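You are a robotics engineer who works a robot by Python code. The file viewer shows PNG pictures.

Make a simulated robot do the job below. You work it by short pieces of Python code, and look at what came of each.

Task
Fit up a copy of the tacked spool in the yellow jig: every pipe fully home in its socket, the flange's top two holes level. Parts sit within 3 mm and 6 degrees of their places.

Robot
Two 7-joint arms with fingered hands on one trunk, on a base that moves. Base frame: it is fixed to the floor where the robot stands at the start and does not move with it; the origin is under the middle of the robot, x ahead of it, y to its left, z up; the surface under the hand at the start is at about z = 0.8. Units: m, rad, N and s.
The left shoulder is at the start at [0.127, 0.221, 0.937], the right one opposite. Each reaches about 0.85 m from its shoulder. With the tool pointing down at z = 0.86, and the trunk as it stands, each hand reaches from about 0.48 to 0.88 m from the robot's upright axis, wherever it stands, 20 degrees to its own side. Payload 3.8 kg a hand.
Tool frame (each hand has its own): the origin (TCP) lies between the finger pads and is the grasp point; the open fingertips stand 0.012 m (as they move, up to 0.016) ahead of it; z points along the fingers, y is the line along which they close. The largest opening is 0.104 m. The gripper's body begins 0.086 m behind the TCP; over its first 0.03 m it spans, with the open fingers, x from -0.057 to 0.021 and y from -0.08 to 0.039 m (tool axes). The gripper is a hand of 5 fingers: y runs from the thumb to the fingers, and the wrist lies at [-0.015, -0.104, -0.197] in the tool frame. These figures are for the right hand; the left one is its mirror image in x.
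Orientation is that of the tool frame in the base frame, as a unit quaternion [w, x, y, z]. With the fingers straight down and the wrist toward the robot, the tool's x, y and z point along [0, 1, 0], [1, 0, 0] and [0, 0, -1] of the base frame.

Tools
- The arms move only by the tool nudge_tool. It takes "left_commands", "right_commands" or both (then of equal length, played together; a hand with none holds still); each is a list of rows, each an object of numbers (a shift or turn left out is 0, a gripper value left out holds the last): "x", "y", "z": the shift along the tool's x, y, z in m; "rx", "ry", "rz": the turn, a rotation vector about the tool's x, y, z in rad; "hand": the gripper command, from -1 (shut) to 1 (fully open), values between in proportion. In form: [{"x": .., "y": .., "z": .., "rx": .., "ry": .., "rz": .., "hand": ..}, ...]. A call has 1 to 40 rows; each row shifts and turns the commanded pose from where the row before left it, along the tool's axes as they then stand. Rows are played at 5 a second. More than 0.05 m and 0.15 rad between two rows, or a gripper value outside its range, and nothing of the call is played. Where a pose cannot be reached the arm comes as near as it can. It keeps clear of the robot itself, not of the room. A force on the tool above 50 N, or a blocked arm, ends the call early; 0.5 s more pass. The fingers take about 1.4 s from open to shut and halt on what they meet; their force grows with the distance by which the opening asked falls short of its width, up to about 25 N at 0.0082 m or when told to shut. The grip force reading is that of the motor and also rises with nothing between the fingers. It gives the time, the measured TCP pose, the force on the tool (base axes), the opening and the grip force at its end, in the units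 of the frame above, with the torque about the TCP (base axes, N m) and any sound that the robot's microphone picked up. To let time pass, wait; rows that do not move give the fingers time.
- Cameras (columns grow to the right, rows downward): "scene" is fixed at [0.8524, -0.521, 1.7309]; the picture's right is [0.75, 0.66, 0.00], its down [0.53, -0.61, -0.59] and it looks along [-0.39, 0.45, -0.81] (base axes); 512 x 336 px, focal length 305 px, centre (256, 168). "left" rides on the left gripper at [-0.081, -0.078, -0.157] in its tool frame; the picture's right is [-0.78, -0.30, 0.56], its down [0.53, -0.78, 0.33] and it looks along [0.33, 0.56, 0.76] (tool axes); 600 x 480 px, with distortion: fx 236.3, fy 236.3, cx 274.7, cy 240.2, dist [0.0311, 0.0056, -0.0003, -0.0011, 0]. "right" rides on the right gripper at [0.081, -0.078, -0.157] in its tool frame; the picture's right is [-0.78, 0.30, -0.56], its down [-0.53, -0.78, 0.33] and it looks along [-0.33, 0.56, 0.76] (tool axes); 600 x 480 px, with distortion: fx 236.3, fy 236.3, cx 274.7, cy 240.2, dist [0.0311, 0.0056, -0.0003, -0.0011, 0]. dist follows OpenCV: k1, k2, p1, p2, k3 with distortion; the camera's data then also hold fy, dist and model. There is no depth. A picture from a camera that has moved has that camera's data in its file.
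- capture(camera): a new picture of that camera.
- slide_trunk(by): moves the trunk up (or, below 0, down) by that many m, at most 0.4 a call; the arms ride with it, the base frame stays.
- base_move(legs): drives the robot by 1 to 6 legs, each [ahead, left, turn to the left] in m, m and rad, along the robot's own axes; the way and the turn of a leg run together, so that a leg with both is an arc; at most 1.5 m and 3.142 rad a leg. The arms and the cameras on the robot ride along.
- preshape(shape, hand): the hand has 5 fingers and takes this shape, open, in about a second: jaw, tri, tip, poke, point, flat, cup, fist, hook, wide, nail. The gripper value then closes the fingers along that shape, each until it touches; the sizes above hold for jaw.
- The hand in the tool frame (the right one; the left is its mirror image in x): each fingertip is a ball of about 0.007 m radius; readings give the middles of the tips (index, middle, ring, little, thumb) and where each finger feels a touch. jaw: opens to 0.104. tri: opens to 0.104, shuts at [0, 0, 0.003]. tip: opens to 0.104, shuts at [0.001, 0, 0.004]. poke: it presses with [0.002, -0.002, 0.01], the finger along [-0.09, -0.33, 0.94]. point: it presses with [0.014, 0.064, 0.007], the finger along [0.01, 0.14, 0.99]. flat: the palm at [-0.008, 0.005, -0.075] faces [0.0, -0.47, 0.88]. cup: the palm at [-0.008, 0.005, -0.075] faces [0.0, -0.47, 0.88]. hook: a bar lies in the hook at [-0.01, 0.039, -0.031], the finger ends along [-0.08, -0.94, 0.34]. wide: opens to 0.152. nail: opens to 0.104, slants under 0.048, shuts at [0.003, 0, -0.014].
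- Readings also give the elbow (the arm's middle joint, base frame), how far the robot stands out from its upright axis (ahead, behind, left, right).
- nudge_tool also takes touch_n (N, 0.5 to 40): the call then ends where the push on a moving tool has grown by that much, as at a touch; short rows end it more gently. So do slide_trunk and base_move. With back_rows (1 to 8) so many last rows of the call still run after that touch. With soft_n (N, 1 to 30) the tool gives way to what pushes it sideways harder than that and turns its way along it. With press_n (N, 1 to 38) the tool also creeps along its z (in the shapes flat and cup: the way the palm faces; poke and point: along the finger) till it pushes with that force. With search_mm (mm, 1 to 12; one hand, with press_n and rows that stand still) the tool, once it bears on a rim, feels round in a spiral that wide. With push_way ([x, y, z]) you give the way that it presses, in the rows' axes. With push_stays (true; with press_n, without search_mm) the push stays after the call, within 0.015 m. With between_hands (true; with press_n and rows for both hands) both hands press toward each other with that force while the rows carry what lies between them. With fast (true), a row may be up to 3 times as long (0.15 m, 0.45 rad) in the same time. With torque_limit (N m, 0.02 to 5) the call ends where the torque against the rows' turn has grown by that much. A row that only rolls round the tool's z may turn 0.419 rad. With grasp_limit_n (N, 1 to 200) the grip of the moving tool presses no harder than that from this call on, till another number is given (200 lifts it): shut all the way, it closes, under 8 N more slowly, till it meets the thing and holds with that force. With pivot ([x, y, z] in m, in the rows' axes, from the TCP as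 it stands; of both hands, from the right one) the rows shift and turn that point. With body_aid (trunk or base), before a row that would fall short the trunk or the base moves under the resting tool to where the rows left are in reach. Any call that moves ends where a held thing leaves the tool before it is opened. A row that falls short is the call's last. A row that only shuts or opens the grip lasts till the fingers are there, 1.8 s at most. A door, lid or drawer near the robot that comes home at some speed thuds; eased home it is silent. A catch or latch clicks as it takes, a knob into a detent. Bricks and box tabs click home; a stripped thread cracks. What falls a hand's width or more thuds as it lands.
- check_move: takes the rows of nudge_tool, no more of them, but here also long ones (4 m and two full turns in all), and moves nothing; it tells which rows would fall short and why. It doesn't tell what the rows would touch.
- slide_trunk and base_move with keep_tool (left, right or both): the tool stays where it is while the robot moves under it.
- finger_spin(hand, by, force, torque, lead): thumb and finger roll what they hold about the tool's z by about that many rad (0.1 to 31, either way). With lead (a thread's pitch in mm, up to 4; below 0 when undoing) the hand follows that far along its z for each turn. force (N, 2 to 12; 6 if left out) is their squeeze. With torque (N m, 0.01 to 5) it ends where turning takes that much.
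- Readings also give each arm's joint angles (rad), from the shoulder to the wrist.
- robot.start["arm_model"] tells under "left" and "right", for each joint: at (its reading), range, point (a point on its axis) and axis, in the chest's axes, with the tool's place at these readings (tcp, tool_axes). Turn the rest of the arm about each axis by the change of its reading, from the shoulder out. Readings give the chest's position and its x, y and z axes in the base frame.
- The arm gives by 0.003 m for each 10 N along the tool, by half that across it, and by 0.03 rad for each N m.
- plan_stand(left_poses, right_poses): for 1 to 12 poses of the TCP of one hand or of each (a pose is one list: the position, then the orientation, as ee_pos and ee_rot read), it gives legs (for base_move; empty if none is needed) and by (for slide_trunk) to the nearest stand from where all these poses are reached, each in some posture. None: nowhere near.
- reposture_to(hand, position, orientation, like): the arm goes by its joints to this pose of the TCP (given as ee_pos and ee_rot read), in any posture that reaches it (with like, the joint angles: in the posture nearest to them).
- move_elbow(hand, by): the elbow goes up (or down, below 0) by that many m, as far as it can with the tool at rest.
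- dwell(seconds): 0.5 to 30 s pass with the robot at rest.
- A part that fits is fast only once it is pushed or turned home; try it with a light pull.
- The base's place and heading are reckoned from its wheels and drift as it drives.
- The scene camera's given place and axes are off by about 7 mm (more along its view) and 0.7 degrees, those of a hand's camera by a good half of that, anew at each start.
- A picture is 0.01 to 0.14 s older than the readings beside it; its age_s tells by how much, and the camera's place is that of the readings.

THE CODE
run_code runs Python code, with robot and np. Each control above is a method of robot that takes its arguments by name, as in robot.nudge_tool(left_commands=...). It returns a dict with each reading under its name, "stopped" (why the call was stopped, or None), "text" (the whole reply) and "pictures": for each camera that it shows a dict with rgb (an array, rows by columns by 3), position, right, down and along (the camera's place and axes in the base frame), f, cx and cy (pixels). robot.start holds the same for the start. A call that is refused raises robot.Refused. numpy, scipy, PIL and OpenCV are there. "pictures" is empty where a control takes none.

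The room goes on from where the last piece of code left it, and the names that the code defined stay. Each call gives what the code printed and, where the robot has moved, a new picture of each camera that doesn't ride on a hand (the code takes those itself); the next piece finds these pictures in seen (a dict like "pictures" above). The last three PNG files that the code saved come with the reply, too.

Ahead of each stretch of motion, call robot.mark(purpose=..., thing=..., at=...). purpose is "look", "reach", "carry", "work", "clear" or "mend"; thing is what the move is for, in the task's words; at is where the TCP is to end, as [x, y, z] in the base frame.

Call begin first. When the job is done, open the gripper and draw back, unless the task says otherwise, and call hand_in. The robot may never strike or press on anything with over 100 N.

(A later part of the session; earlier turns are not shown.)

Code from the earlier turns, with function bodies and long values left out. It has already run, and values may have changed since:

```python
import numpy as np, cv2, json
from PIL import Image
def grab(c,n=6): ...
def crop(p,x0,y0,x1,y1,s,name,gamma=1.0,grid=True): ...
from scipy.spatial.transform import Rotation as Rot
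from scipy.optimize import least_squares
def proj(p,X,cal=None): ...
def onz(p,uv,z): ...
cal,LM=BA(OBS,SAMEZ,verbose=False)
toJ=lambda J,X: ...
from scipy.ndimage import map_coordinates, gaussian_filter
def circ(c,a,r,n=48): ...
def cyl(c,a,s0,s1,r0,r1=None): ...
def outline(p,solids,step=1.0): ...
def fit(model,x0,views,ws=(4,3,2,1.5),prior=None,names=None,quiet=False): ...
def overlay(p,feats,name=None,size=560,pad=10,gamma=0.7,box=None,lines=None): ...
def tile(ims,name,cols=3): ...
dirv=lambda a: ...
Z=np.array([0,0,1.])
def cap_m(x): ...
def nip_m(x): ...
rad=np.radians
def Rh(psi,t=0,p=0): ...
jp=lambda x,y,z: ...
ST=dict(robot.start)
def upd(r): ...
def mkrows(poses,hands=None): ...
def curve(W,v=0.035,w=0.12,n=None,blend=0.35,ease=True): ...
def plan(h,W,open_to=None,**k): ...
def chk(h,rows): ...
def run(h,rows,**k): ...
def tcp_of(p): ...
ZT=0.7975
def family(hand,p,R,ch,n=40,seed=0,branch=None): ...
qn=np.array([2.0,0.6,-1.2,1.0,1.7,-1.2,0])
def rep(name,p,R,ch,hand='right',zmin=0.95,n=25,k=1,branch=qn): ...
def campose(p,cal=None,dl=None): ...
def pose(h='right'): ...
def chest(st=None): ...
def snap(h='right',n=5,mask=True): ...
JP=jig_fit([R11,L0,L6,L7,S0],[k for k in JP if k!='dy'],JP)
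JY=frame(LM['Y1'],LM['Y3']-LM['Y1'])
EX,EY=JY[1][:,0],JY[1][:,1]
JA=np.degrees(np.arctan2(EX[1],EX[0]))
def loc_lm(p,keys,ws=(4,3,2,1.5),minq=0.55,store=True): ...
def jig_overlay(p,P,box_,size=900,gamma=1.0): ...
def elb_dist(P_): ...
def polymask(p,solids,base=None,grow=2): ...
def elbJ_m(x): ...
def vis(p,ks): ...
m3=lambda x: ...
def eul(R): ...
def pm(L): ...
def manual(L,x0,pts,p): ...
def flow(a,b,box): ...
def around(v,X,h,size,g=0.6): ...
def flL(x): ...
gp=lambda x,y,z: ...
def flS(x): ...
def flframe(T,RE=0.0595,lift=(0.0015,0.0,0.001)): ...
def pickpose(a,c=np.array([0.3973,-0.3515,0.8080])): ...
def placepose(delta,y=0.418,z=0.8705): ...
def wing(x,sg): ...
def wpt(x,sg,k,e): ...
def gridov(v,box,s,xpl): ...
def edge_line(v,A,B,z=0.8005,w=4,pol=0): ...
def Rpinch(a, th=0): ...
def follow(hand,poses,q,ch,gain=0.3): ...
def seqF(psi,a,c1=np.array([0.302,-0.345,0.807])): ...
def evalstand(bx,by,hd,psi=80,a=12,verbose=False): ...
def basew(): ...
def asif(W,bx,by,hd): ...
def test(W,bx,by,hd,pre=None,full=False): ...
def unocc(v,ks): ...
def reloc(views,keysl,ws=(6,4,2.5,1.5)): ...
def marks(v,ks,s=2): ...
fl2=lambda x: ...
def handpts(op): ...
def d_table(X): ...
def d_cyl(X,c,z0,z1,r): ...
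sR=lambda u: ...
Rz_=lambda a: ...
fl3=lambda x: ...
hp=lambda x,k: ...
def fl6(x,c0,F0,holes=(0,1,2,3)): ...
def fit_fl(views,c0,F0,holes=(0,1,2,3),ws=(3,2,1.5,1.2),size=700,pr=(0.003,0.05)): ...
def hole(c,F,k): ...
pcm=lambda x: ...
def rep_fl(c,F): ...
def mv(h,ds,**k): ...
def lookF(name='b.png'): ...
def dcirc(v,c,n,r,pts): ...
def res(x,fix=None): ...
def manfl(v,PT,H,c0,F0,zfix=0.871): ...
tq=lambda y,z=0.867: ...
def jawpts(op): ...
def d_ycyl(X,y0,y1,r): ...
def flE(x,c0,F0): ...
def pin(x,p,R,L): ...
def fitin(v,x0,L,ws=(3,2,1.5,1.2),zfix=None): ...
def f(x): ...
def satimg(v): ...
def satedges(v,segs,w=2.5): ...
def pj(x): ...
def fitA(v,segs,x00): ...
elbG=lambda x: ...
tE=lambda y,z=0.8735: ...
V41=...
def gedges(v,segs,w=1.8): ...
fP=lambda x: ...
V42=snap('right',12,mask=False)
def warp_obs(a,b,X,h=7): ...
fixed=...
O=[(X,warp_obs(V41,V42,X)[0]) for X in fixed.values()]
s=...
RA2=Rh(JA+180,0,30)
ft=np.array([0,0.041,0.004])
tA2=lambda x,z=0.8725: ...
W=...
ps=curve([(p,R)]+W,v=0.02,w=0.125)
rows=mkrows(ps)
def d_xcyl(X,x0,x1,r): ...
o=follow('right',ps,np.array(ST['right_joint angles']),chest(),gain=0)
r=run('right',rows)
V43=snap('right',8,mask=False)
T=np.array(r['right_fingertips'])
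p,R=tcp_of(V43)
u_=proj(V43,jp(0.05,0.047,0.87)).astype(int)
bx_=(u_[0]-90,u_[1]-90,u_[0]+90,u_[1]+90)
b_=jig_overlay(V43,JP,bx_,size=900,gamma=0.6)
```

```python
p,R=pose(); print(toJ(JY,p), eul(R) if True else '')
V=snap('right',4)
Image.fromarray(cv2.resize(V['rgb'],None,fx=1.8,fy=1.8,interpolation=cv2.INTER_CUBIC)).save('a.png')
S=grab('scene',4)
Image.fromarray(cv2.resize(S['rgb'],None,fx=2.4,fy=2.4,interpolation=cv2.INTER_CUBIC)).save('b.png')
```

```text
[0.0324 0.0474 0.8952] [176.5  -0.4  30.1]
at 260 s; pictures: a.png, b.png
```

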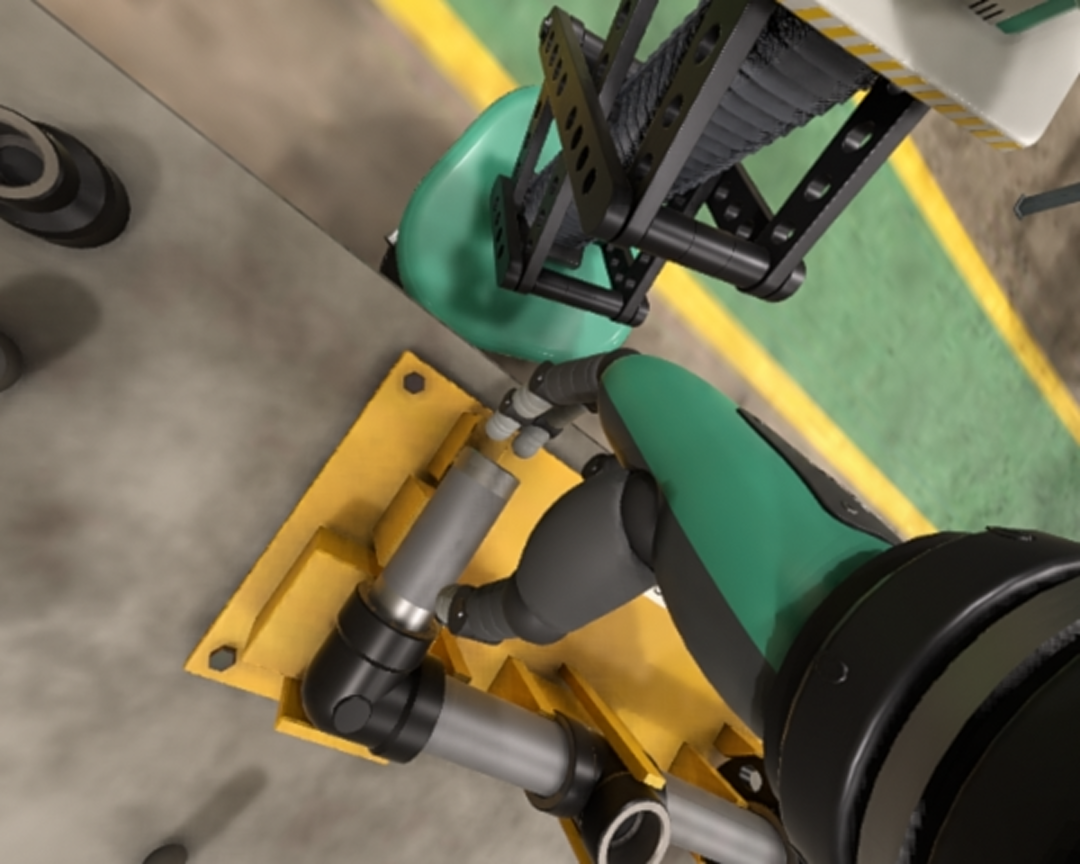

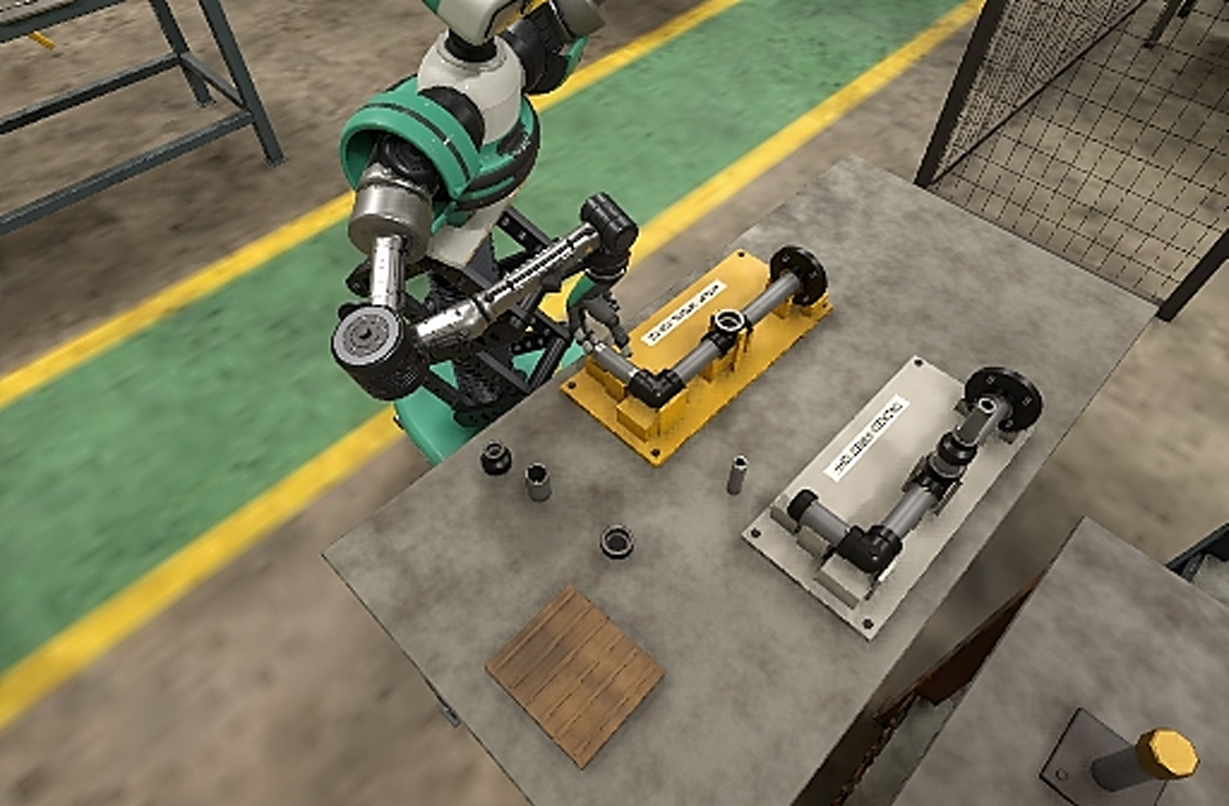

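```python
p,R=pose()
robot.mark(purpose='work',thing='pipe A, pushed home into the elbow',at=list(map(float,p+EX*0.026+Z*0.0015)))
r=mv('right',[(4,0,1.5),(8,0,1.5),(11,0,1.5),(14,0,1.5),(17,0,1.5),(20,0,1.5),(23,0,1.5),(26,0,1.5)],touch_n=10)
V44=snap('right',4)
crop(V44,130,180,370,420,4,'a.png',0.8)
```

```text
t 262.4 stop: None | right [0.4047 0.0294 0.8959] J [0.0564 0.0491 0.8959] open 0.0722 grip 0.0 F [-4.0, 0.7, 0.8] M [0.05, 0.14, -0.05] q [1.201, 1.182, -0.867, 2.161, 1.616, -1.845, -1.805]
    right_touch: [[0.0093, 0.0391, 0.0068], [-0.0076, 0.0395, 0.0057], -, -, -]
    right joints allow a turn about the tool's z of: [1.571, -2.094]
at 262 s; pictures: scene, a.png
```

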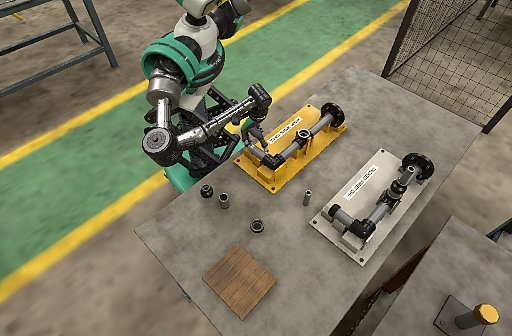

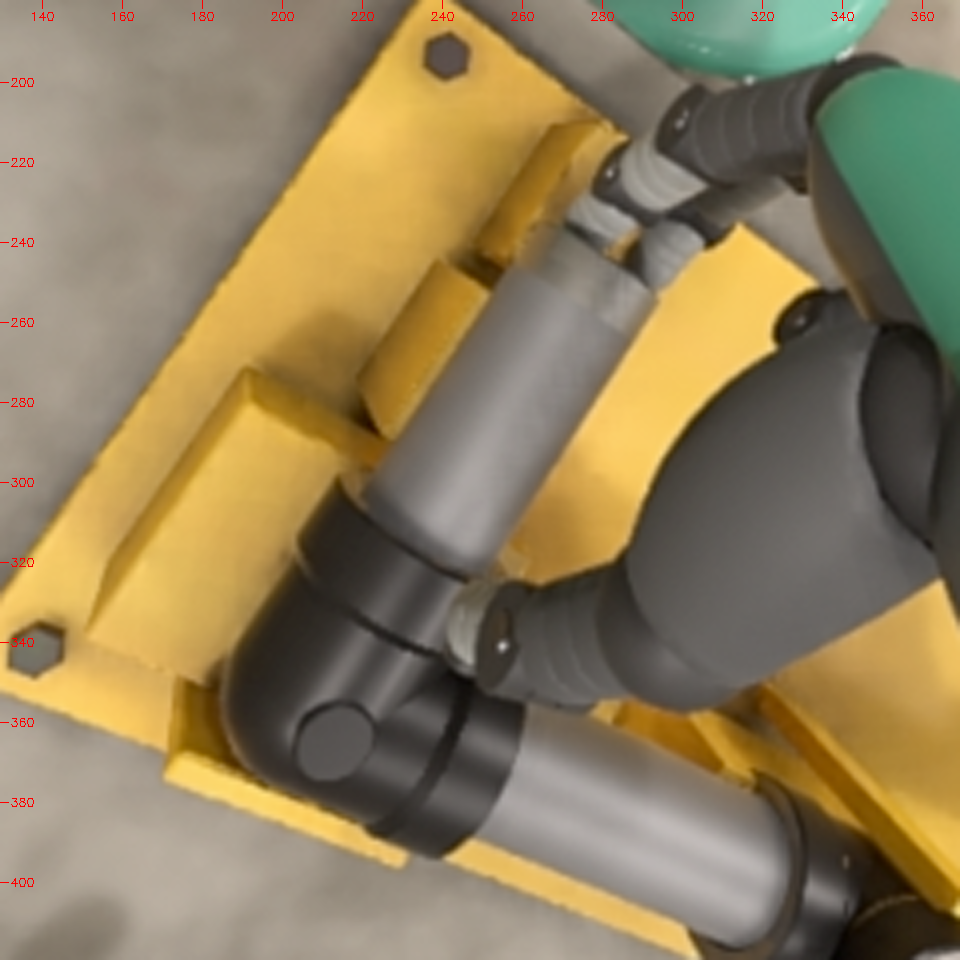

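```python
loc_lm(V44,[k for k in ['Y1','Y2','Y3','red','nip','thin'] if 5<proj(V44,LM[k])[0]<595 and 5<proj(V44,LM[k])[1]<475],store=False)
xa=fit(lambda x:[(pj([x[0],x[1],0.871,x[2],0]),0)],[0.069,0.0469,0],[V44],ws=(3,2,1.5))
xe=fit(m3,[0.1361,0.046,0],[V44],ws=(3,2,1.5))
tile([overlay(V44,[(pj([xa[0],xa[1],0.871,xa[2],0]),0)],size=700,pad=20),overlay(V44,m3(xe),size=700,pad=20)],'a.png')
# intensity profile along the top of the pipe
xs=np.arange(0.02,0.115,0.001)
o=toJ(JY,campose(V44)[0]); print('cam',o)
for ang in (0,-30,30):
    P=np.array([jp(x,0.0469+0.0167*np.sin(rad(ang)),0.871+0.0167*np.cos(rad(ang))) for x in xs]); q=proj(V44,P)
    from scipy.ndimage import map_coordinates
    g=V44['rgb'].astype(float).mean(2); print(ang,[(int(round(x*1000)),int(v)) for x,v in zip(xs,map_coordinates(g,[q[:,1],q[:,0]],order=1)) if x<0.046 or x>0.09])
```

```text
loc [-0.0005  0.      0.0005 -0.0003 -0.0002 -0.0003] [('Y1', [-0.4, -0.3]), ('Y2', [-0.0, 0.0]), ('red', [0.1, 0.1])]
[ 0.0678  0.0472 -0.0025] med res 0.09 138
[ 0.1372  0.0468 -0.    ] med res 0.2 151
cam [ 0.0479 -0.034   1.0719]
0 [(20, 67), (21, 56), (22, 42), (23, 32), (24, 29), (25, 27), (26, 25), (27, 34), (28, 69), (29, 101), (30, 108), (31, 107), (32, 107), (33, 108), (34, 109), (35, 109), (36, 111), (37, 115), (38, 116), (39, 115), (40, 113), (41, 113), (42, 116), (43, 117), (44, 117), (45, 118), (90, 141), (91, 140), (92, 140), (93, 137), (94, 131), (95, 115), (96, 94), (97, 78), (98, 67), (99, 58), (100, 35), (101, 33), (102, 43), (103, 43), (104, 43), (105, 43), (106, 43), (107, 43), (108, 44), (109, 45), (110, 45), (111, 46), (112, 46), (113, 47), (114, 48)]
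-30 [(20, 140), (21, 132), (22, 122), (23, 130), (24, 113), (25, 75), (26, 63), (27, 55), (28, 75), (29, 94), (30, 98), (31, 101), (32, 104), (33, 107), (34, 109), (35, 111), (36, 112), (37, 114), (38, 116), (39, 118), (40, 121), (41, 122), (42, 122), (43, 123), (44, 123), (45, 123), (90, 121), (91, 120), (92, 119), (93, 114), (94, 105), (95, 87), (96, 70), (97, 60), (98, 55), (99, 43), (100, 28), (101, 33), (102, 40), (103, 41), (104, 41), (105, 42), (106, 42), (107, 41), (108, 42), (109, 43), (110, 43), (111, 43), (112, 44), (113, 44), (114, 45)]
30 [(20, 129), (21, 124), (22, 128), (23, 127), (24, 118), (25, 109), (26, 101), (27, 93), (28, 97), (29, 112), (30, 112), (31, 111), (32, 113), (33, 112), (34, 112), (35, 111), (36, 109), (37, 108), (38, 107), (39, 101), (40, 95), (41, 95), (42, 95), (43, 94), (44, 96), (45, 97), (90, 105), (91, 105), (92, 105), (93, 104), (94, 99), (95, 90), (96, 79), (97, 72), (98, 67), (99, 54), (100, 35), (101, 36), (102, 78), (103, 84), (104, 81), (105, 79), (106, 82), (107, 87), (108, 94), (109, 95), (110, 95), (111, 97), (112, 96), (113, 96), (114, 98)]
at 262 s; pictures: a.png
```

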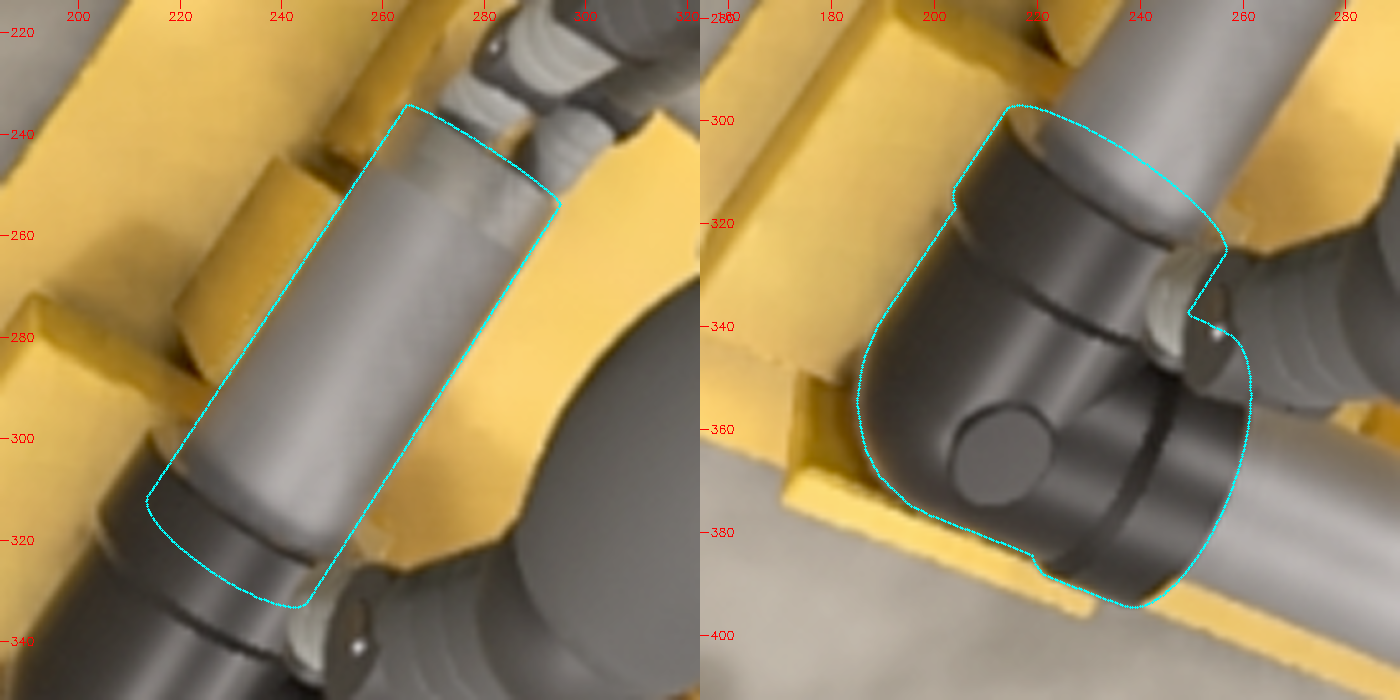

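```python
r=mv('right',[(2,-0.5,0),(4,-1,0),(6,-1,0),(6,-1,0),(6,-1,0)],touch_n=8)
V45=snap('right',4)
loc_lm(V45,[k for k in ['Y1','Y2','Y3','red','nip','thin'] if 5<proj(V45,LM[k])[0]<595 and 5<proj(V45,LM[k])[1]<475],store=False)
xa=fit(lambda x:[(pj([x[0],x[1],0.871,x[2],0]),0)],[0.070,0.0469,0],[V45],ws=(3,2,1.5))
xe=fit(m3,[0.137,0.046,0],[V45],ws=(3,2,1.5))
tile([crop(V44,180,210,330,360,5,None,0.8),crop(V45,180,210,330,360,5,None,0.8)],'a.png')
```

```text
t 264.5 stop: stopped in row 5 (right hand): the force on the tool changed by as much as was asked; the commanded pose now lies on the row's line, as far along as the tool got | right [0.4051 0.0282 0.8972] J [0.0567 0.0479 0.8972] open 0.0691 grip 0.0 F [-9.0, -0.8, -2.1] M [0.0, 0.16, 0.0] q [1.201, 1.176, -0.867, 2.149, 1.63, -1.855, -1.812]
    left_mean force: [-0.54, 0.04, 0.2]
    right_mean force: [-11.16, 2.08, 0.81]
    right_touch: [[0.0085, 0.0368, 0.006], [-0.0086, 0.0373, 0.0057], -, -, -]
    right joints allow a turn about the tool's z of: [1.571, -2.094]
    stopped in row 5 (right hand): the force on the tool changed by as much as was asked; the commanded pose now lies on the row's line, as far along as the tool got
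loc [-0.0004 -0.0002  0.0006  0.0007 -0.     -0.0009] [('Y1', [-0.3, -0.3]), ('Y2', [0.1, -0.1]), ('red', [-0.0, 0.2])]
[0.0686 0.0467 0.0012] med res 0.1 134
[0.1375 0.0467 0.0082] med res 0.29 169
at 264 s; pictures: scene, a.png
```

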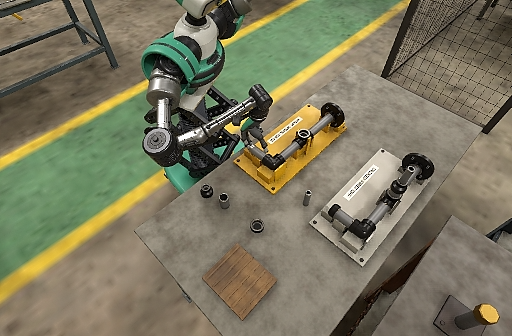

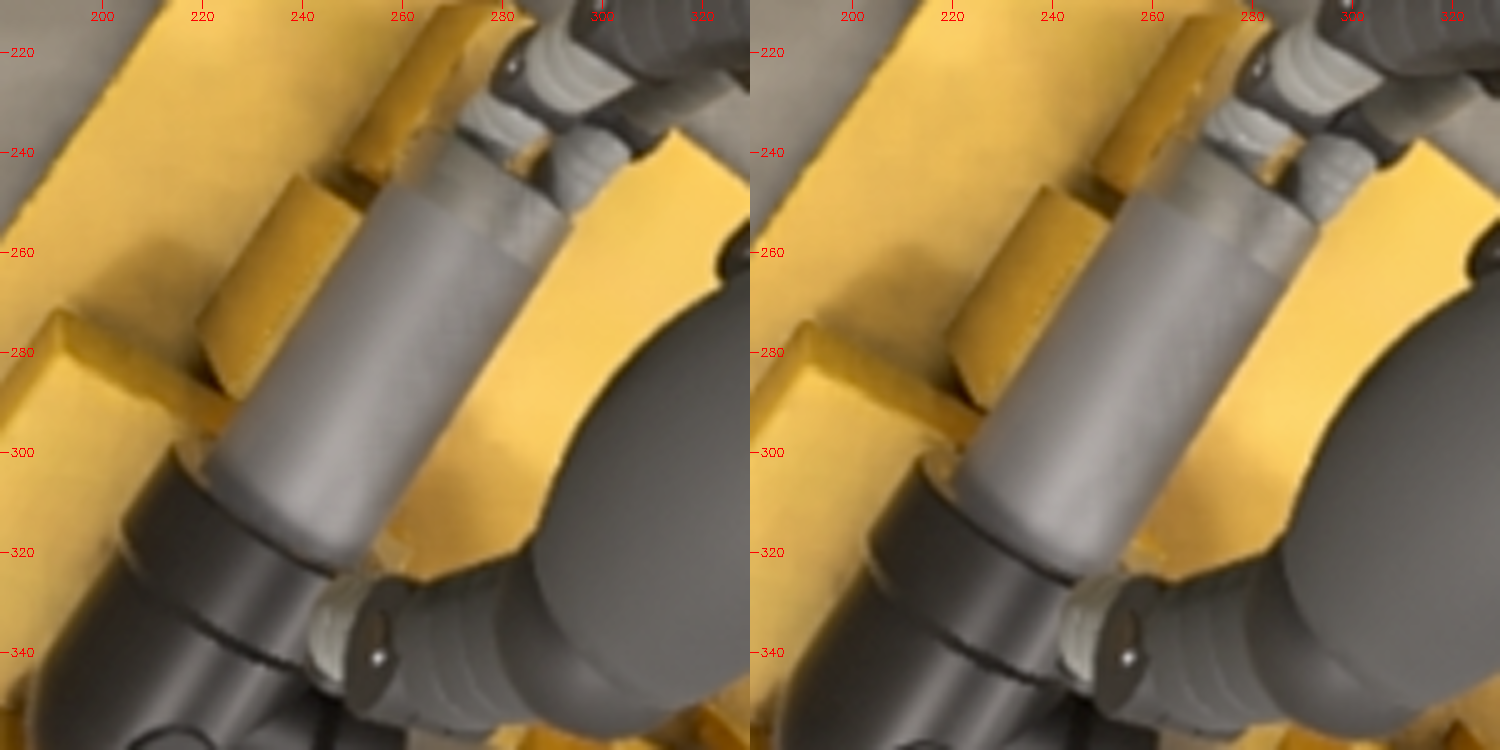

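```python
def unwrap(v,x0,x1,r,yc=0.0469,zc=0.871,angs=np.arange(-100,61,1.),dx=0.0002,fr=jp):
    xs=np.arange(x0,x1,dx); A,X=np.meshgrid(angs,xs,indexing='ij')
    O=fr(0,0,0); ex=fr(1,0,0)-O; ey=fr(0,1,0)-O
    P=O+X[...,None]*ex+(yc+r*np.sin(np.radians(A)))[...,None]*ey+(zc+r*np.cos(np.radians(A)))[...,None]*Z
    q=proj(v,P).astype(np.float32)
    return xs,angs,cv2.remap(v['rgb'],q[...,0],q[...,1],cv2.INTER_CUBIC)
loc_lm(V43,[k for k in ['Y1','Y2','Y3','red','nip','thin'] if 5<proj(V43,LM[k])[0]<595 and 5<proj(V43,LM[k])[1]<475],store=False)
ims=[]
for v in (V43,V44,V45):
    for r_ in (0.0167,0.0225):
        xs,an,im=unwrap(v,0.005,0.125,r_,dx=0.0001)
        im=np.ascontiguousarray((255*(im/255.)**0.7).astype(np.uint8))
        for x in np.arange(0.01,0.125,0.005):
            X=int(round((x-0.005)/0.0001)); cv2.line(im,(X,0),(X,10),(255,0,0),1); cv2.putText(im,str(int(round(x*1000))),(X-10,22),0,0.4,(255,0,0),1)
        ims.append(im)
tile(ims,'a.png',cols=1)
```

```text
loc [-0.0001  0.001  -0.0001 -0.001  -0.0003 -0.0013] [('Y1', [-0.3, 0.0]), ('Y2', [0.2, 0.3])]
at 264 s; pictures: a.png
```

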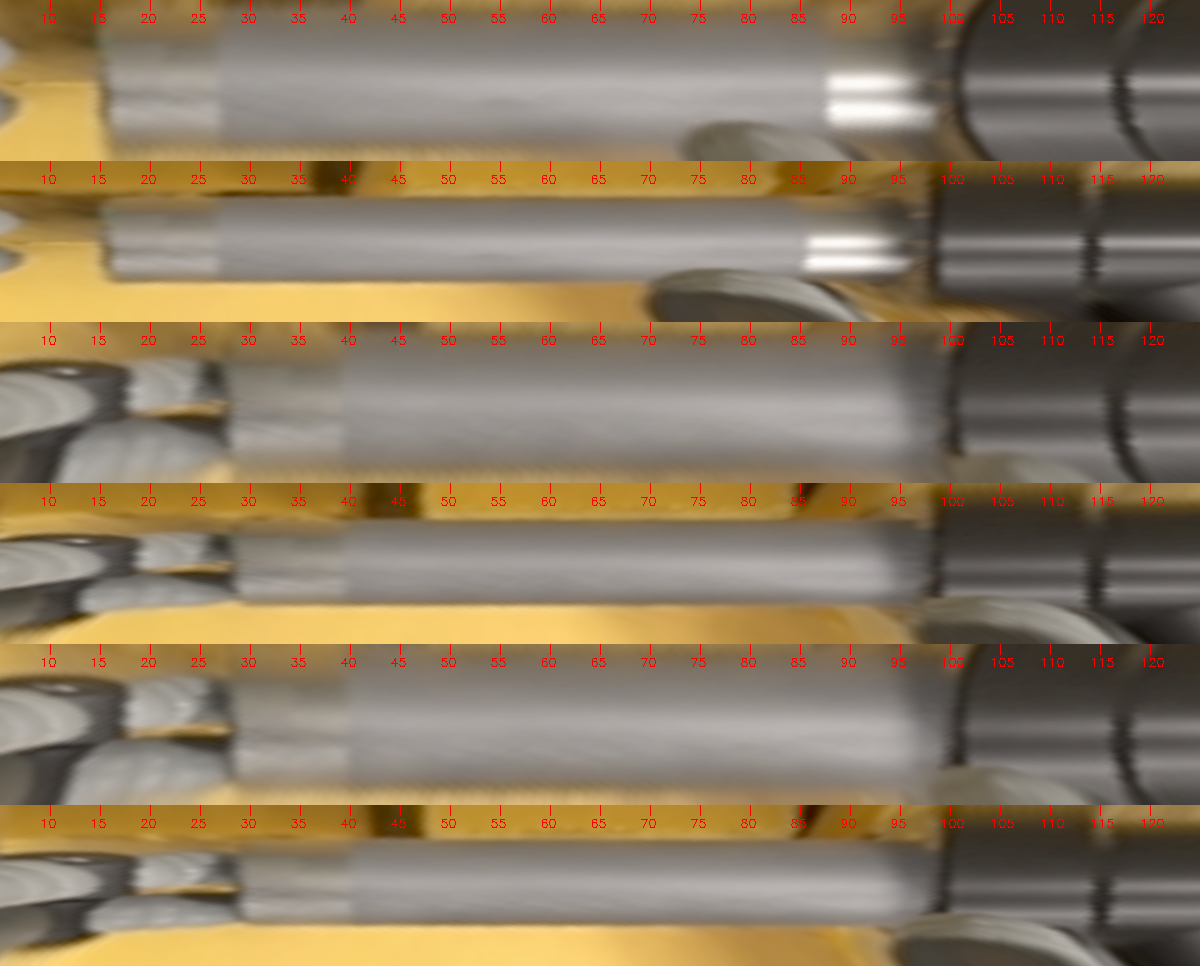

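```python
def d_box(J,lo,hi):
    return np.linalg.norm(np.maximum(np.maximum(np.array(lo)-J,J-np.array(hi)),0),axis=-1)
def d_jig(X):
    J=toJ(JY,X); D={}
    D['A']=d_xcyl(X,0.0285,0.11,0.0167); D['hubA']=d_xcyl(X,0.099,0.115,0.0225); D['elb']=np.minimum(d_xcyl(X,0.11,0.137,0.021),d_ycyl(X,0.047,0.085,0.0225))
    D['B']=d_ycyl(X,0.08,0.38,0.0167)
    D['V']=d_box(J,[0.046,0.0289,0.8],[0.088,0.0649,0.8616]); D['pad']=d_box(J,[-0.004,0.035,0.8],[0.039,0.0587,0.8473]); D['epad']=d_box(J,[0.0977,0.002,0.8],[0.159,0.0854,0.8473]); D['pl']=J[...,2]-0.8105
    return D
def Rplace(t,roll): return Rot.from_rotvec(EX*rad(roll)).as_matrix()@Rh(JA+90,t,0)
ch=chest(); q0=np.array(ST['right_joint angles'])
S=jawpts(0.043)
for t in (35,40,45):
    for roll in (0,20,30,40,50):
        R=Rplace(t,roll); p=jp(0.035,0.0469,0.871)
        X=p+S[:,:3]@R.T; D=d_jig(X); m=sorted([(round(float((d-S[:,3]).min())*1000,1),k,int((d-S[:,3]).argmin())) for k,d in D.items()])[:4]
        F=[f for f in family('right',p,R,ch,12,branch=qn) if f[2][2]>0.93]
        print(t,roll,m,(round(F[0][0],2),np.round(F[0][1],2),np.round(F[0][2],2)) if F else None)
for psi in (60,75,90,105,120):
    rep('pick %d'%psi,np.array([0.575,-0.1755,0.814]),Rh(psi,-50,0),ch,n=12,zmin=0.92)
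```

```text
35 0 [(2.0, 'V', 3), (4.4, 'elb', 15), (4.8, 'A', 5), (9.5, 'hubA', 14)] (np.float64(0.57), array([ 1.18,  1.34, -1.1 ,  1.74,  2.29, -1.41, -0.68]), array([ 0.24, -0.28,  1.06]))
35 20 [(4.8, 'A', 5), (7.2, 'V', 3), (9.5, 'hubA', 14), (10.6, 'elb', 16)] (np.float64(0.32), array([ 0.73,  1.36, -0.73,  1.68,  2.54, -1.37, -1.03]), array([ 0.22, -0.29,  1.04]))
35 30 [(4.6, 'V', 5), (4.8, 'A', 5), (7.1, 'pad', 4), (9.5, 'hubA', 14)] (np.float64(0.18), array([ 0.62,  1.35, -0.68,  1.64,  2.68, -1.39, -1.21]), array([ 0.21, -0.29,  1.03]))
35 40 [(2.3, 'V', 5), (2.5, 'pad', 4), (4.8, 'A', 5), (9.5, 'hubA', 14)] (np.float64(0.08), array([ 0.52,  1.3 , -0.6 ,  1.57,  2.78, -1.45, -1.36]), array([ 0.21, -0.29,  1.01]))
35 50 [(-2.0, 'pad', 4), (0.3, 'V', 5), (4.8, 'A', 5), (9.5, 'hubA', 14)] (np.float64(0.01), array([ 0.44,  1.21, -0.53,  1.51,  2.85, -1.53, -1.48]), array([ 0.2 , -0.28,  0.99]))
40 0 [(-2.6, 'elb', 15), (2.0, 'V', 3), (3.6, 'B', 15), (4.5, 'A', 5)] (np.float64(0.54), array([ 1.16,  1.3 , -1.09,  1.67,  2.32, -1.47, -0.66]), array([ 0.25, -0.27,  1.05]))
40 20 [(2.8, 'elb', 16), (4.5, 'A', 5), (6.3, 'V', 3), (6.8, 'hubA', 15)] (np.float64(0.34), array([ 0.74,  1.29, -0.72,  1.61,  2.52, -1.46, -0.97]), array([ 0.22, -0.28,  1.02]))
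40 30 [(2.8, 'elb', 16), (3.8, 'V', 5), (4.5, 'A', 5), (6.8, 'hubA', 15)] (np.float64(0.21), array([ 0.66,  1.27, -0.68,  1.56,  2.65, -1.48, -1.14]), array([ 0.22, -0.28,  1.01]))
40 40 [(1.7, 'V', 5), (2.6, 'pad', 4), (2.8, 'elb', 16), (4.5, 'A', 5)] (np.float64(0.11), array([ 0.58,  1.22, -0.63,  1.5 ,  2.75, -1.54, -1.29]), array([ 0.22, -0.28,  1.  ]))
40 50 [(-1.9, 'pad', 4), (-0.5, 'V', 5), (2.8, 'elb', 16), (4.5, 'A', 5)] (np.float64(0.04), array([ 0.52,  1.15, -0.58,  1.43,  2.82, -1.61, -1.4 ]), array([ 0.21, -0.27,  0.98]))
45 0 [(-8.0, 'elb', 15), (-2.3, 'B', 15), (2.0, 'V', 3), (3.7, 'hubA', 15)] (np.float64(0.48), array([ 1.14,  1.25, -1.08,  1.61,  2.35, -1.53, -0.64]), array([ 0.25, -0.26,  1.04]))
45 20 [(-5.1, 'elb', 16), (3.7, 'hubA', 15), (4.1, 'A', 5), (6.0, 'V', 5)] (np.float64(0.35), array([ 0.76,  1.22, -0.71,  1.54,  2.52, -1.55, -0.92]), array([ 0.23, -0.27,  1.01]))
45 30 [(-5.1, 'elb', 16), (3.1, 'V', 5), (3.7, 'hubA', 15), (4.1, 'A', 5)] (np.float64(0.23), array([ 0.69,  1.2 , -0.68,  1.49,  2.63, -1.57, -1.08]), array([ 0.23, -0.27,  1.  ]))
45 40 [(-5.1, 'elb', 16), (1.1, 'V', 5), (2.7, 'pad', 4), (3.7, 'hubA', 15)] (np.float64(0.14), array([ 0.63,  1.15, -0.65,  1.43,  2.72, -1.63, -1.22]), array([ 0.23, -0.26,  0.98]))
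45 50 [(-5.1, 'elb', 16), (-1.8, 'pad', 4), (-1.2, 'V', 5), (3.5, 'epad', 17)] (np.float64(0.06), array([ 0.59,  1.09, -0.61,  1.36,  2.8 , -1.7 , -1.34]), array([ 0.22, -0.25,  0.97]))
pick 60 margin 0.55 [ 1.5   1.76 -1.77  1.96  0.25 -0.29  0.23] elbow [ 0.14 -0.33  1.1 ] wrist [ 0.4  -0.2   0.95]
pick 75 margin 0.67 [ 0.52  1.84 -0.96  1.84  1.06  0.16 -0.54] elbow [ 0.16 -0.32  1.15] wrist [ 0.41 -0.24  0.95]
pick 90 margin 0.32 [ 2.07  1.8  -2.22  1.67  2.54 -0.5  -2.41] elbow [ 0.13 -0.33  1.07] wrist [ 0.43 -0.28  0.95]
pick 105 margin 0.15 [ 2.25  1.71 -2.4   1.45  2.71 -0.83 -2.68] elbow [ 0.16 -0.32  1.07] wrist [ 0.47 -0.31  0.95]
pick 120 margin 0.02 [ 1.19  1.52 -1.41  1.19  2.84 -1.16 -2.91] elbow [ 0.2  -0.3   1.08] wrist [ 0.5  -0.34  0.95]
at 264 s; pictures: none, as the robot has not moved
```

```python
p,R=pose()
Rg=Rh(92,-50,0); u_=dirv(rad(2)); capc=np.array([0.5782,-0.1755,0])
pg=capc-u_*0.0035+Z*0.8145
ppre=pg-Rg[:,2]*0.03+Z*0.035
Rp=Rplace(40,18); pp=jp(0.012,0.0469,0.874)
W=[(p-EX*0.012,R),(p-EX*0.014+Z*0.07,R),(np.array([0.50,-0.10,0.97]),Rh(120,-25,12)),(ppre,Rg),(pg,Rg),(pg+Z*0.06,Rg),(np.array([0.47,-0.08,0.95]),Rh(88,-5,-5)),(pp+Z*0.05,Rp),(pp,Rp),(pp+EX*0.024,Rp)]
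c=robot.check_move(right_commands=mkrows([(p,R)]+W)); print(c['text'][:1500])
ps=curve([(p,R)]+W,v=0.04,w=0.14,ease=False)
o=follow('right',ps,q0,ch)
for (q,e,m,pts),(P_,R_) in list(zip(o,ps))[::2]: print(np.round(P_,3),np.round(q,2),round(e,4),round(m,2),np.round(pts[3],2))
```

```text
every row is in reach
right fingertips at the last pose, as now bent (base frame): [[0.382, 0.067, 0.888], [0.396, 0.069, 0.877], [0.441, 0.009, 0.896], [0.454, 0.008, 0.893], [0.383, -0.012, 0.857]]
[0.405 0.028 0.897] [ 1.25  1.19 -0.92  2.14  1.64 -1.83 -1.82] 0.0001 0.17 [ 0.27 -0.25  1.05]
[0.393 0.027 0.96 ] [ 1.46  1.2  -0.95  2.15  1.81 -1.91 -1.74] 0.0001 0.09 [ 0.27 -0.25  1.07]
[ 0.419 -0.004  0.968] [ 1.48  1.36 -0.97  2.08  1.88 -1.77 -1.75] 0.0 0.23 [ 0.24 -0.28  1.09]
[ 0.448 -0.039  0.969] [ 1.45  1.5  -0.97  1.99  1.95 -1.61 -1.74] 0.0 0.39 [ 0.21 -0.3   1.1 ]
[ 0.477 -0.073  0.969] [ 1.41  1.61 -0.98  1.89  2.04 -1.46 -1.73] 0.0 0.55 [ 0.18 -0.31  1.11]
[ 0.505 -0.108  0.955] [ 1.37  1.73 -1.07  1.83  2.14 -1.21 -1.78] 0.0 0.68 [ 0.15 -0.33  1.12]
[ 0.53  -0.145  0.911] [ 1.39  1.86 -1.32  1.84  2.32 -0.82 -2.01] 0.0001 0.55 [ 0.12 -0.33  1.12]
[ 0.556 -0.176  0.859] [ 1.61  1.86 -1.73  1.77  2.6  -0.55 -2.39] 0.0001 0.26 [ 0.11 -0.34  1.1 ]
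[ 0.575 -0.176  0.846] [ 1.73  1.79 -1.86  1.69  2.61 -0.56 -2.41] 0.0 0.25 [ 0.13 -0.33  1.09]
[ 0.551 -0.154  0.892] [ 1.66  1.83 -1.61  1.78  2.31 -0.73 -1.92] 0.0 0.55 [ 0.12 -0.33  1.1 ]
[ 0.514 -0.12   0.918] [ 1.63  1.78 -1.45  1.82  2.21 -0.99 -1.52] 0.0001 0.65 [ 0.13 -0.33  1.1 ]
[ 0.477 -0.085  0.939] [ 1.63  1.71 -1.36  1.81  2.24 -1.21 -1.24] 0.0 0.63 [ 0.16 -0.32  1.1 ]
[ 0.439 -0.049  0.942] [ 1.61  1.63 -1.35  1.79  2.35 -1.33 -1.08] 0.0 0.51 [ 0.18 -0.32  1.1 ]
[ 0.401 -0.011  0.934] [ 1.54  1.56 -1.38  1.78  2.51 -1.38 -1.  ] 0.0 0.35 [ 0.2  -0.31  1.09]
[0.364 0.026 0.923] [ 1.44  1.48 -1.41  1.78  2.67 -1.38 -0.95] 0.0 0.19 [ 0.21 -0.3   1.08]
[0.384 0.029 0.874] [ 1.33  1.37 -1.41  1.62  2.66 -1.39 -1.05] 0.0 0.2 [ 0.24 -0.28  1.06]
at 264 s; pictures: scene
```

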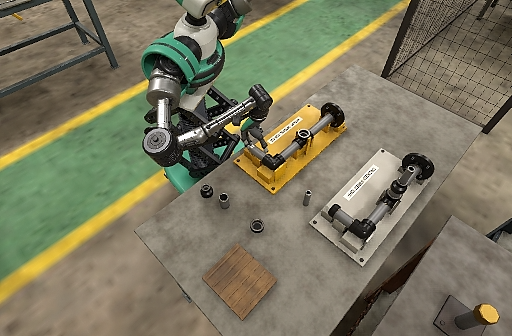

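```python
p,R=pose()
p1=p-EX*0.014+Z*0.065
robot.mark(purpose='clear',thing='pipe A',at=list(map(float,p1)))
r=run('right',plan('right',[(p-EX*0.013+Z*0.004,R),(p1,Rh(174,0,26))],v=0.025))
r=upd(robot.preshape(shape='jaw',hand='right'))
robot.mark(purpose='reach',thing='cap',at=list(map(float,pg)))
rows=plan('right',[(np.array([0.50,-0.10,0.965]),Rh(120,-25,12)),(ppre,Rg)],open_to=0.062,v=0.04,w=0.125)
c=chk('right',rows)
if 'every row' in c['text']:
    r=run('right',rows)
    print(r['text'])
    V46=snap('right',4)
    Image.fromarray(cv2.resize(V46['rgb'],None,fx=1.8,fy=1.8,interpolation=cv2.INTER_CUBIC)).save('a.png')
```

```text
t 265.9 stop: None | right [0.3946 0.0283 0.9607] J [0.0463 0.0473 0.9607] open 0.0692 grip 0.0 F [-0.5, 0.1, -0.6] M [0.01, 0.04, -0.01] q [1.459, 1.166, -0.946, 2.114, 1.833, -1.944, -1.693]
    right joints allow a turn about the tool's z of: [1.396, -1.745]
CHECK 15 every row is in reach
right fingertips at the last pose, as now bent (base frame): [[0.547, -0.119, 0.862], [0.559, -0.118, 0.875], [0.566, -0.117, 0.89], [0.563, -0.124, 0.913], [0.553, -0.236, 0.868]]
t 270.5 stop: None | right [ 0.5512 -0.177   0.869 ] J [ 0.2163 -0.147   0.869 ] open 0.0615 grip 0.1 F [0.5, 0.4, 0.4] M [0.0, 0.02, 0.0] q [1.468, 1.885, -1.611, 1.796, 2.665, -0.541, -2.426]
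    right joints allow a turn about the tool's z of: [1.571, -2.618]
t: 270.5
left_ee_pos: [0.3786, 0.4008, 1.2947]
left_ee_rot: [0.0, 0.576, 0.817, 0.0]
left_ft_force: [0.6, 0.0, -0.2]
left_moment: [-0.02, 0.01, 0.02]
left_opening: 0.1038
left_gripper_force: 0.1
left_shape: jaw
left_fingertips: [[-0.0057, 0.0585, 0.0032], [0.0113, 0.0593, 0.0043], [0.0277, 0.0608, -0.0001], [0.0426, 0.0566, -0.0191], [-0.001, -0.059, 0.0021]]
left_joint angles: [2.283, 0.379, -1.021, 1.281, 1.29, -2.005, 0.805]
left_elbow: [0.1117, 0.5298, 1.2538]
right_ee_pos: [0.5505, -0.1784, 0.869]
right_ee_rot: [0.421, -0.015, 0.907, 0.005]
right_ft_force: [0.5, 0.4, 0.4]
right_moment: [0.0, 0.02, 0.0]
right_opening: 0.0615
right_gripper_force: 0.1
right_shape: jaw
right_fingertips: [[0.006, 0.0379, 0.0047], [-0.0107, 0.0382, 0.0049], [-0.0268, 0.0391, -0.0003], [-0.0433, 0.0403, -0.0124], [0.0003, -0.039, 0.0031]]
right_joint angles: [1.468, 1.885, -1.611, 1.796, 2.665, -0.541, -2.426]
right_elbow: [0.105, -0.3343, 1.1179]
right joints allow a turn about the tool's z of: [1.571, -2.618]
trunk travel left (down, up): [-0.179, 0.277]
robot x, y, heading: [-0.0715, 0.1409, 0.349]
stands out: [0.588, 0.38, 0.386, 0.626]
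chest position: [-0.0461, 0.1518, 1.1069]
chest axes: [[0.9233, 0.3297, -0.1971], [-0.3363, 0.9418, 0.0001], [0.1857, 0.0662, 0.9804]]
at 270 s; pictures: scene, a.png
```

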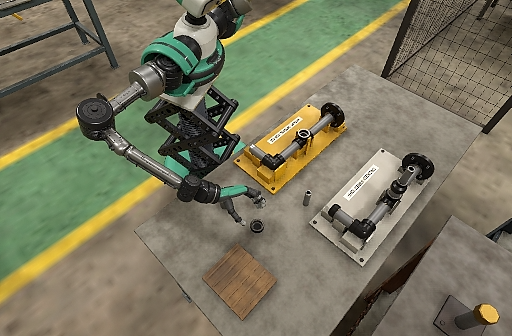

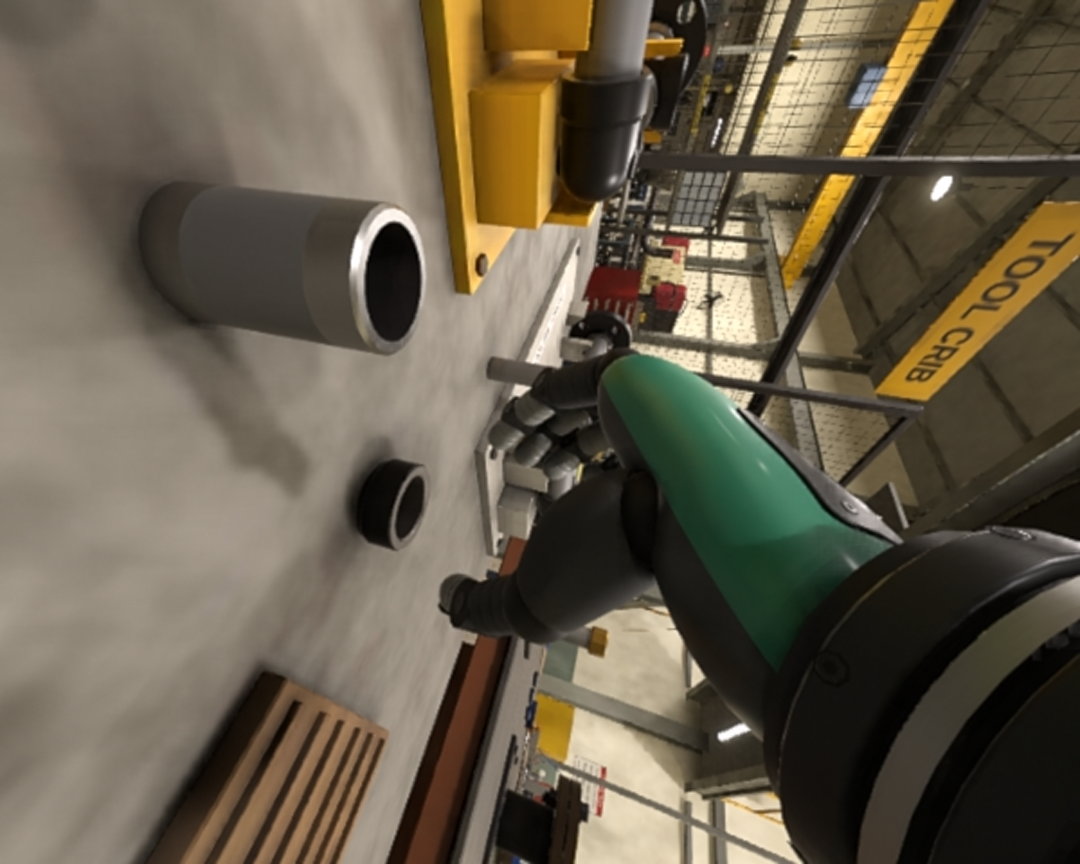

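```python
vis_keys=lambda v,ks:[k for k in ks if 8<proj(v,LM[k])[0]<592 and 8<proj(v,LM[k])[1]<472 and ((LM[k]-campose(v)[0])@campose(v)[1][:,2])>0]
loc_lm(V46,['Y2','nip','cap'],store=False); V46['dl']=np.zeros(6)
xc_=fit(cap_m,[0.5782,-0.1755,0.821,0.0225,0.0174],[V46],ws=(3,2,1.5),prior=[0.003,0.003,0.002,0.0003,0.002])
xn_=fit(nip_m,[0.4371,-0.1844,0.855,0.0166,0.013],[V46],ws=(4,3,2,1.5),prior=[0.003,0.003,0.002,0.0003,0.002])
tile([overlay(V46,cap_m(xc_),size=700,pad=14,gamma=0.5),crop(V46,180,240,260,320,8.75,None,0.5)],'a.png')
tile([overlay(V46,nip_m(xn_),size=700,pad=14,gamma=0.7),crop(V46,240,0,400,160,4.4,None,0.6)],'b.png')
print(onz(V46,np.array([152,374.]),0.8),onz(S if isinstance(S,dict) else grab('scene',1),np.array([237.5,244.]),0.82))
```

```text
loc [-0.0016 -0.0009 -0.0011 -0.0004 -0.0001 -0.0003] [('Y2', [0.0, 0.2]), ('nip', [-0.2, -0.3]), ('cap', [0.2, 0.2])]
[ 0.5824 -0.1737  0.82    0.0231  0.0165] med res 0.25 229
[ 0.4381 -0.1846  0.8556  0.0165  0.013 ] med res 0.12 488
[ 0.5782 -0.2609  0.8   ] [ 0.5758 -0.2667  0.82  ]
at 270 s; pictures: a.png, b.png
```

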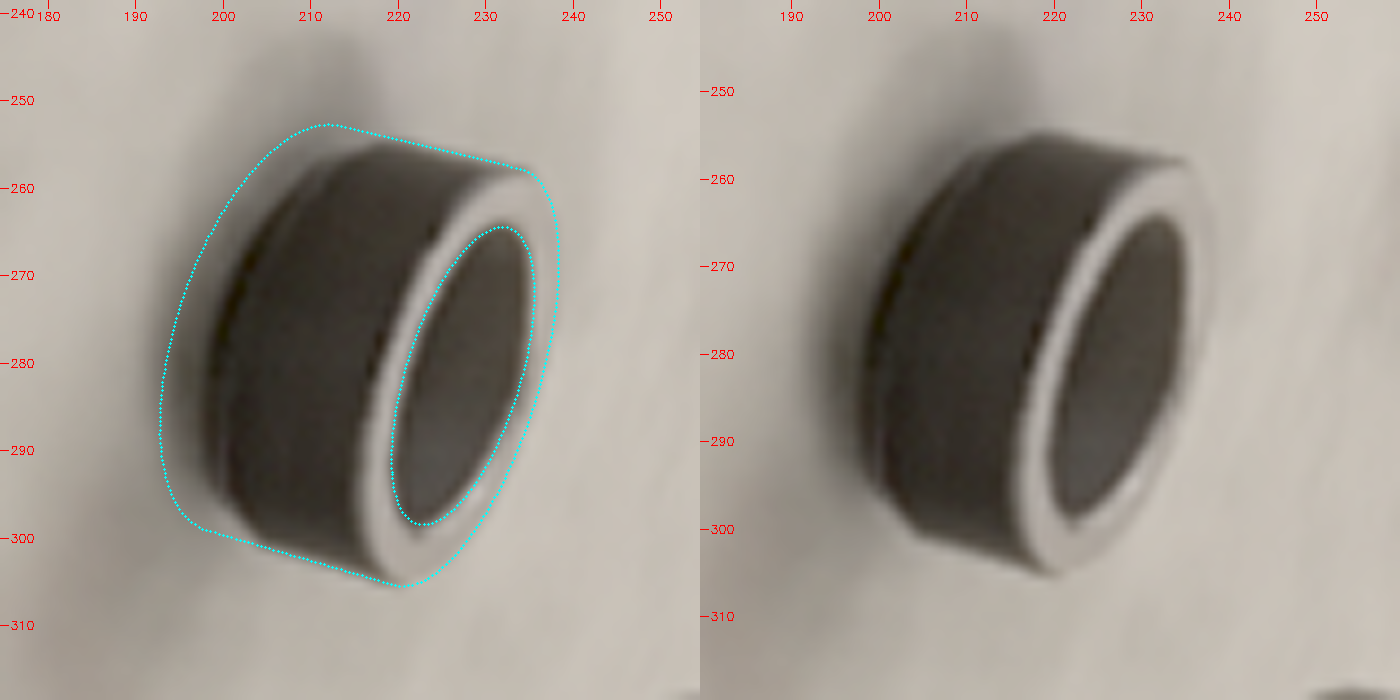

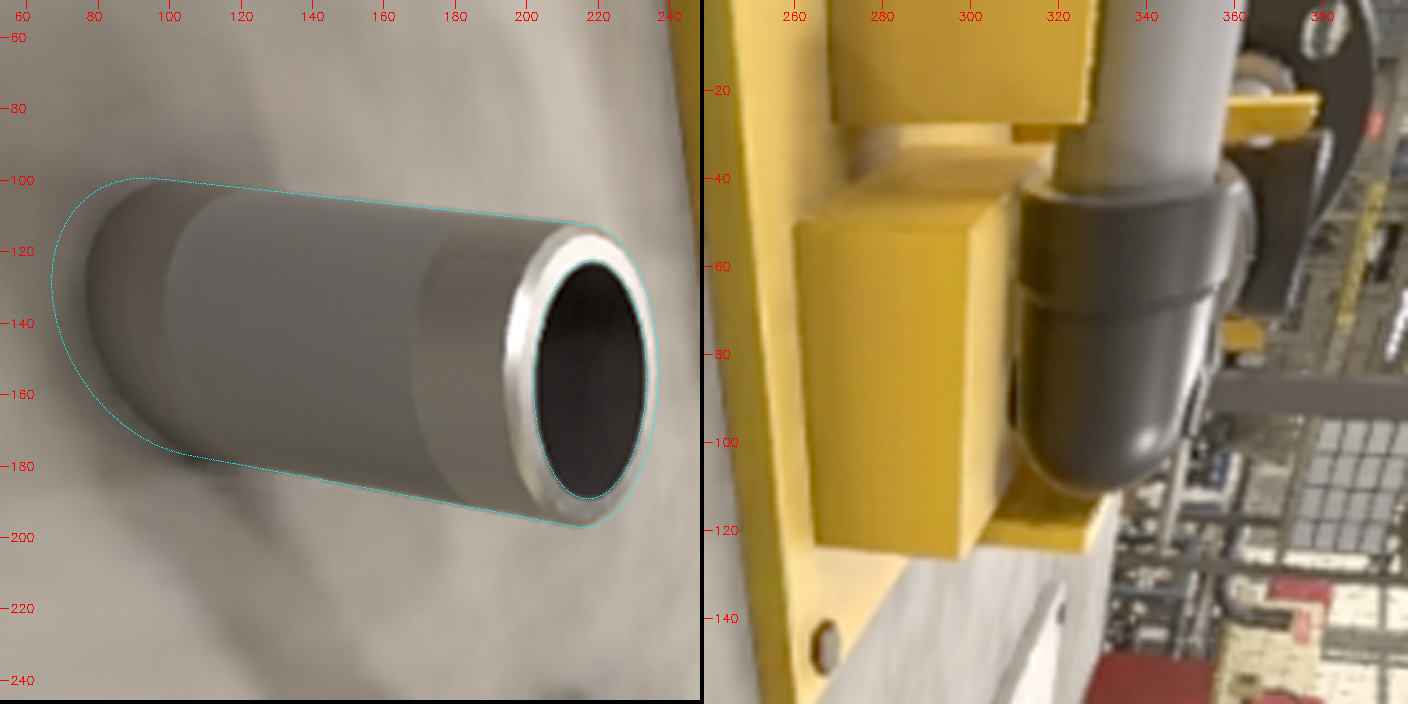

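```python
print(ZT)
def cap2(x):
    c=np.array([x[0],x[1],0]); return [([cyl(c,Z,x[3],x[2],0.0225),cyl(c,Z,x[5],x[3],x[6])],1),([circ(c+Z*x[2],Z,x[4])],1)]
xc_=fit(cap2,[0.580,-0.175,0.821,0.806,0.017,0.801,0.018],[V46],ws=(3,2,1.5),prior=[0.003,0.003,0.002,0.003,0.002,0.001,0.003])
def nip2(x):
    c=np.array([x[0],x[1],0]); return [([cyl(c,Z,x[4],x[2]-0.0006,0.0167)],0),([circ(c+Z*x[2],Z,x[3])],1)]
xn_=fit(nip2,[0.4371,-0.1844,0.855,0.013,0.802],[V46],ws=(4,3,2,1.5),prior=[0.003,0.003,0.002,0.002,0.002])
tile([overlay(V46,cap2(xc_),size=700,pad=14,gamma=0.5),overlay(V46,nip2(xn_),size=700,pad=14,gamma=0.7)],'a.png')
```

```text
0.7975
[ 0.5771 -0.176   0.8223  0.8082  0.0161  0.8032  0.0201] med res 0.2 235
[ 0.4388 -0.1836  0.855   0.0132  0.8006] med res 0.11 544
at 270 s; pictures: a.png
```

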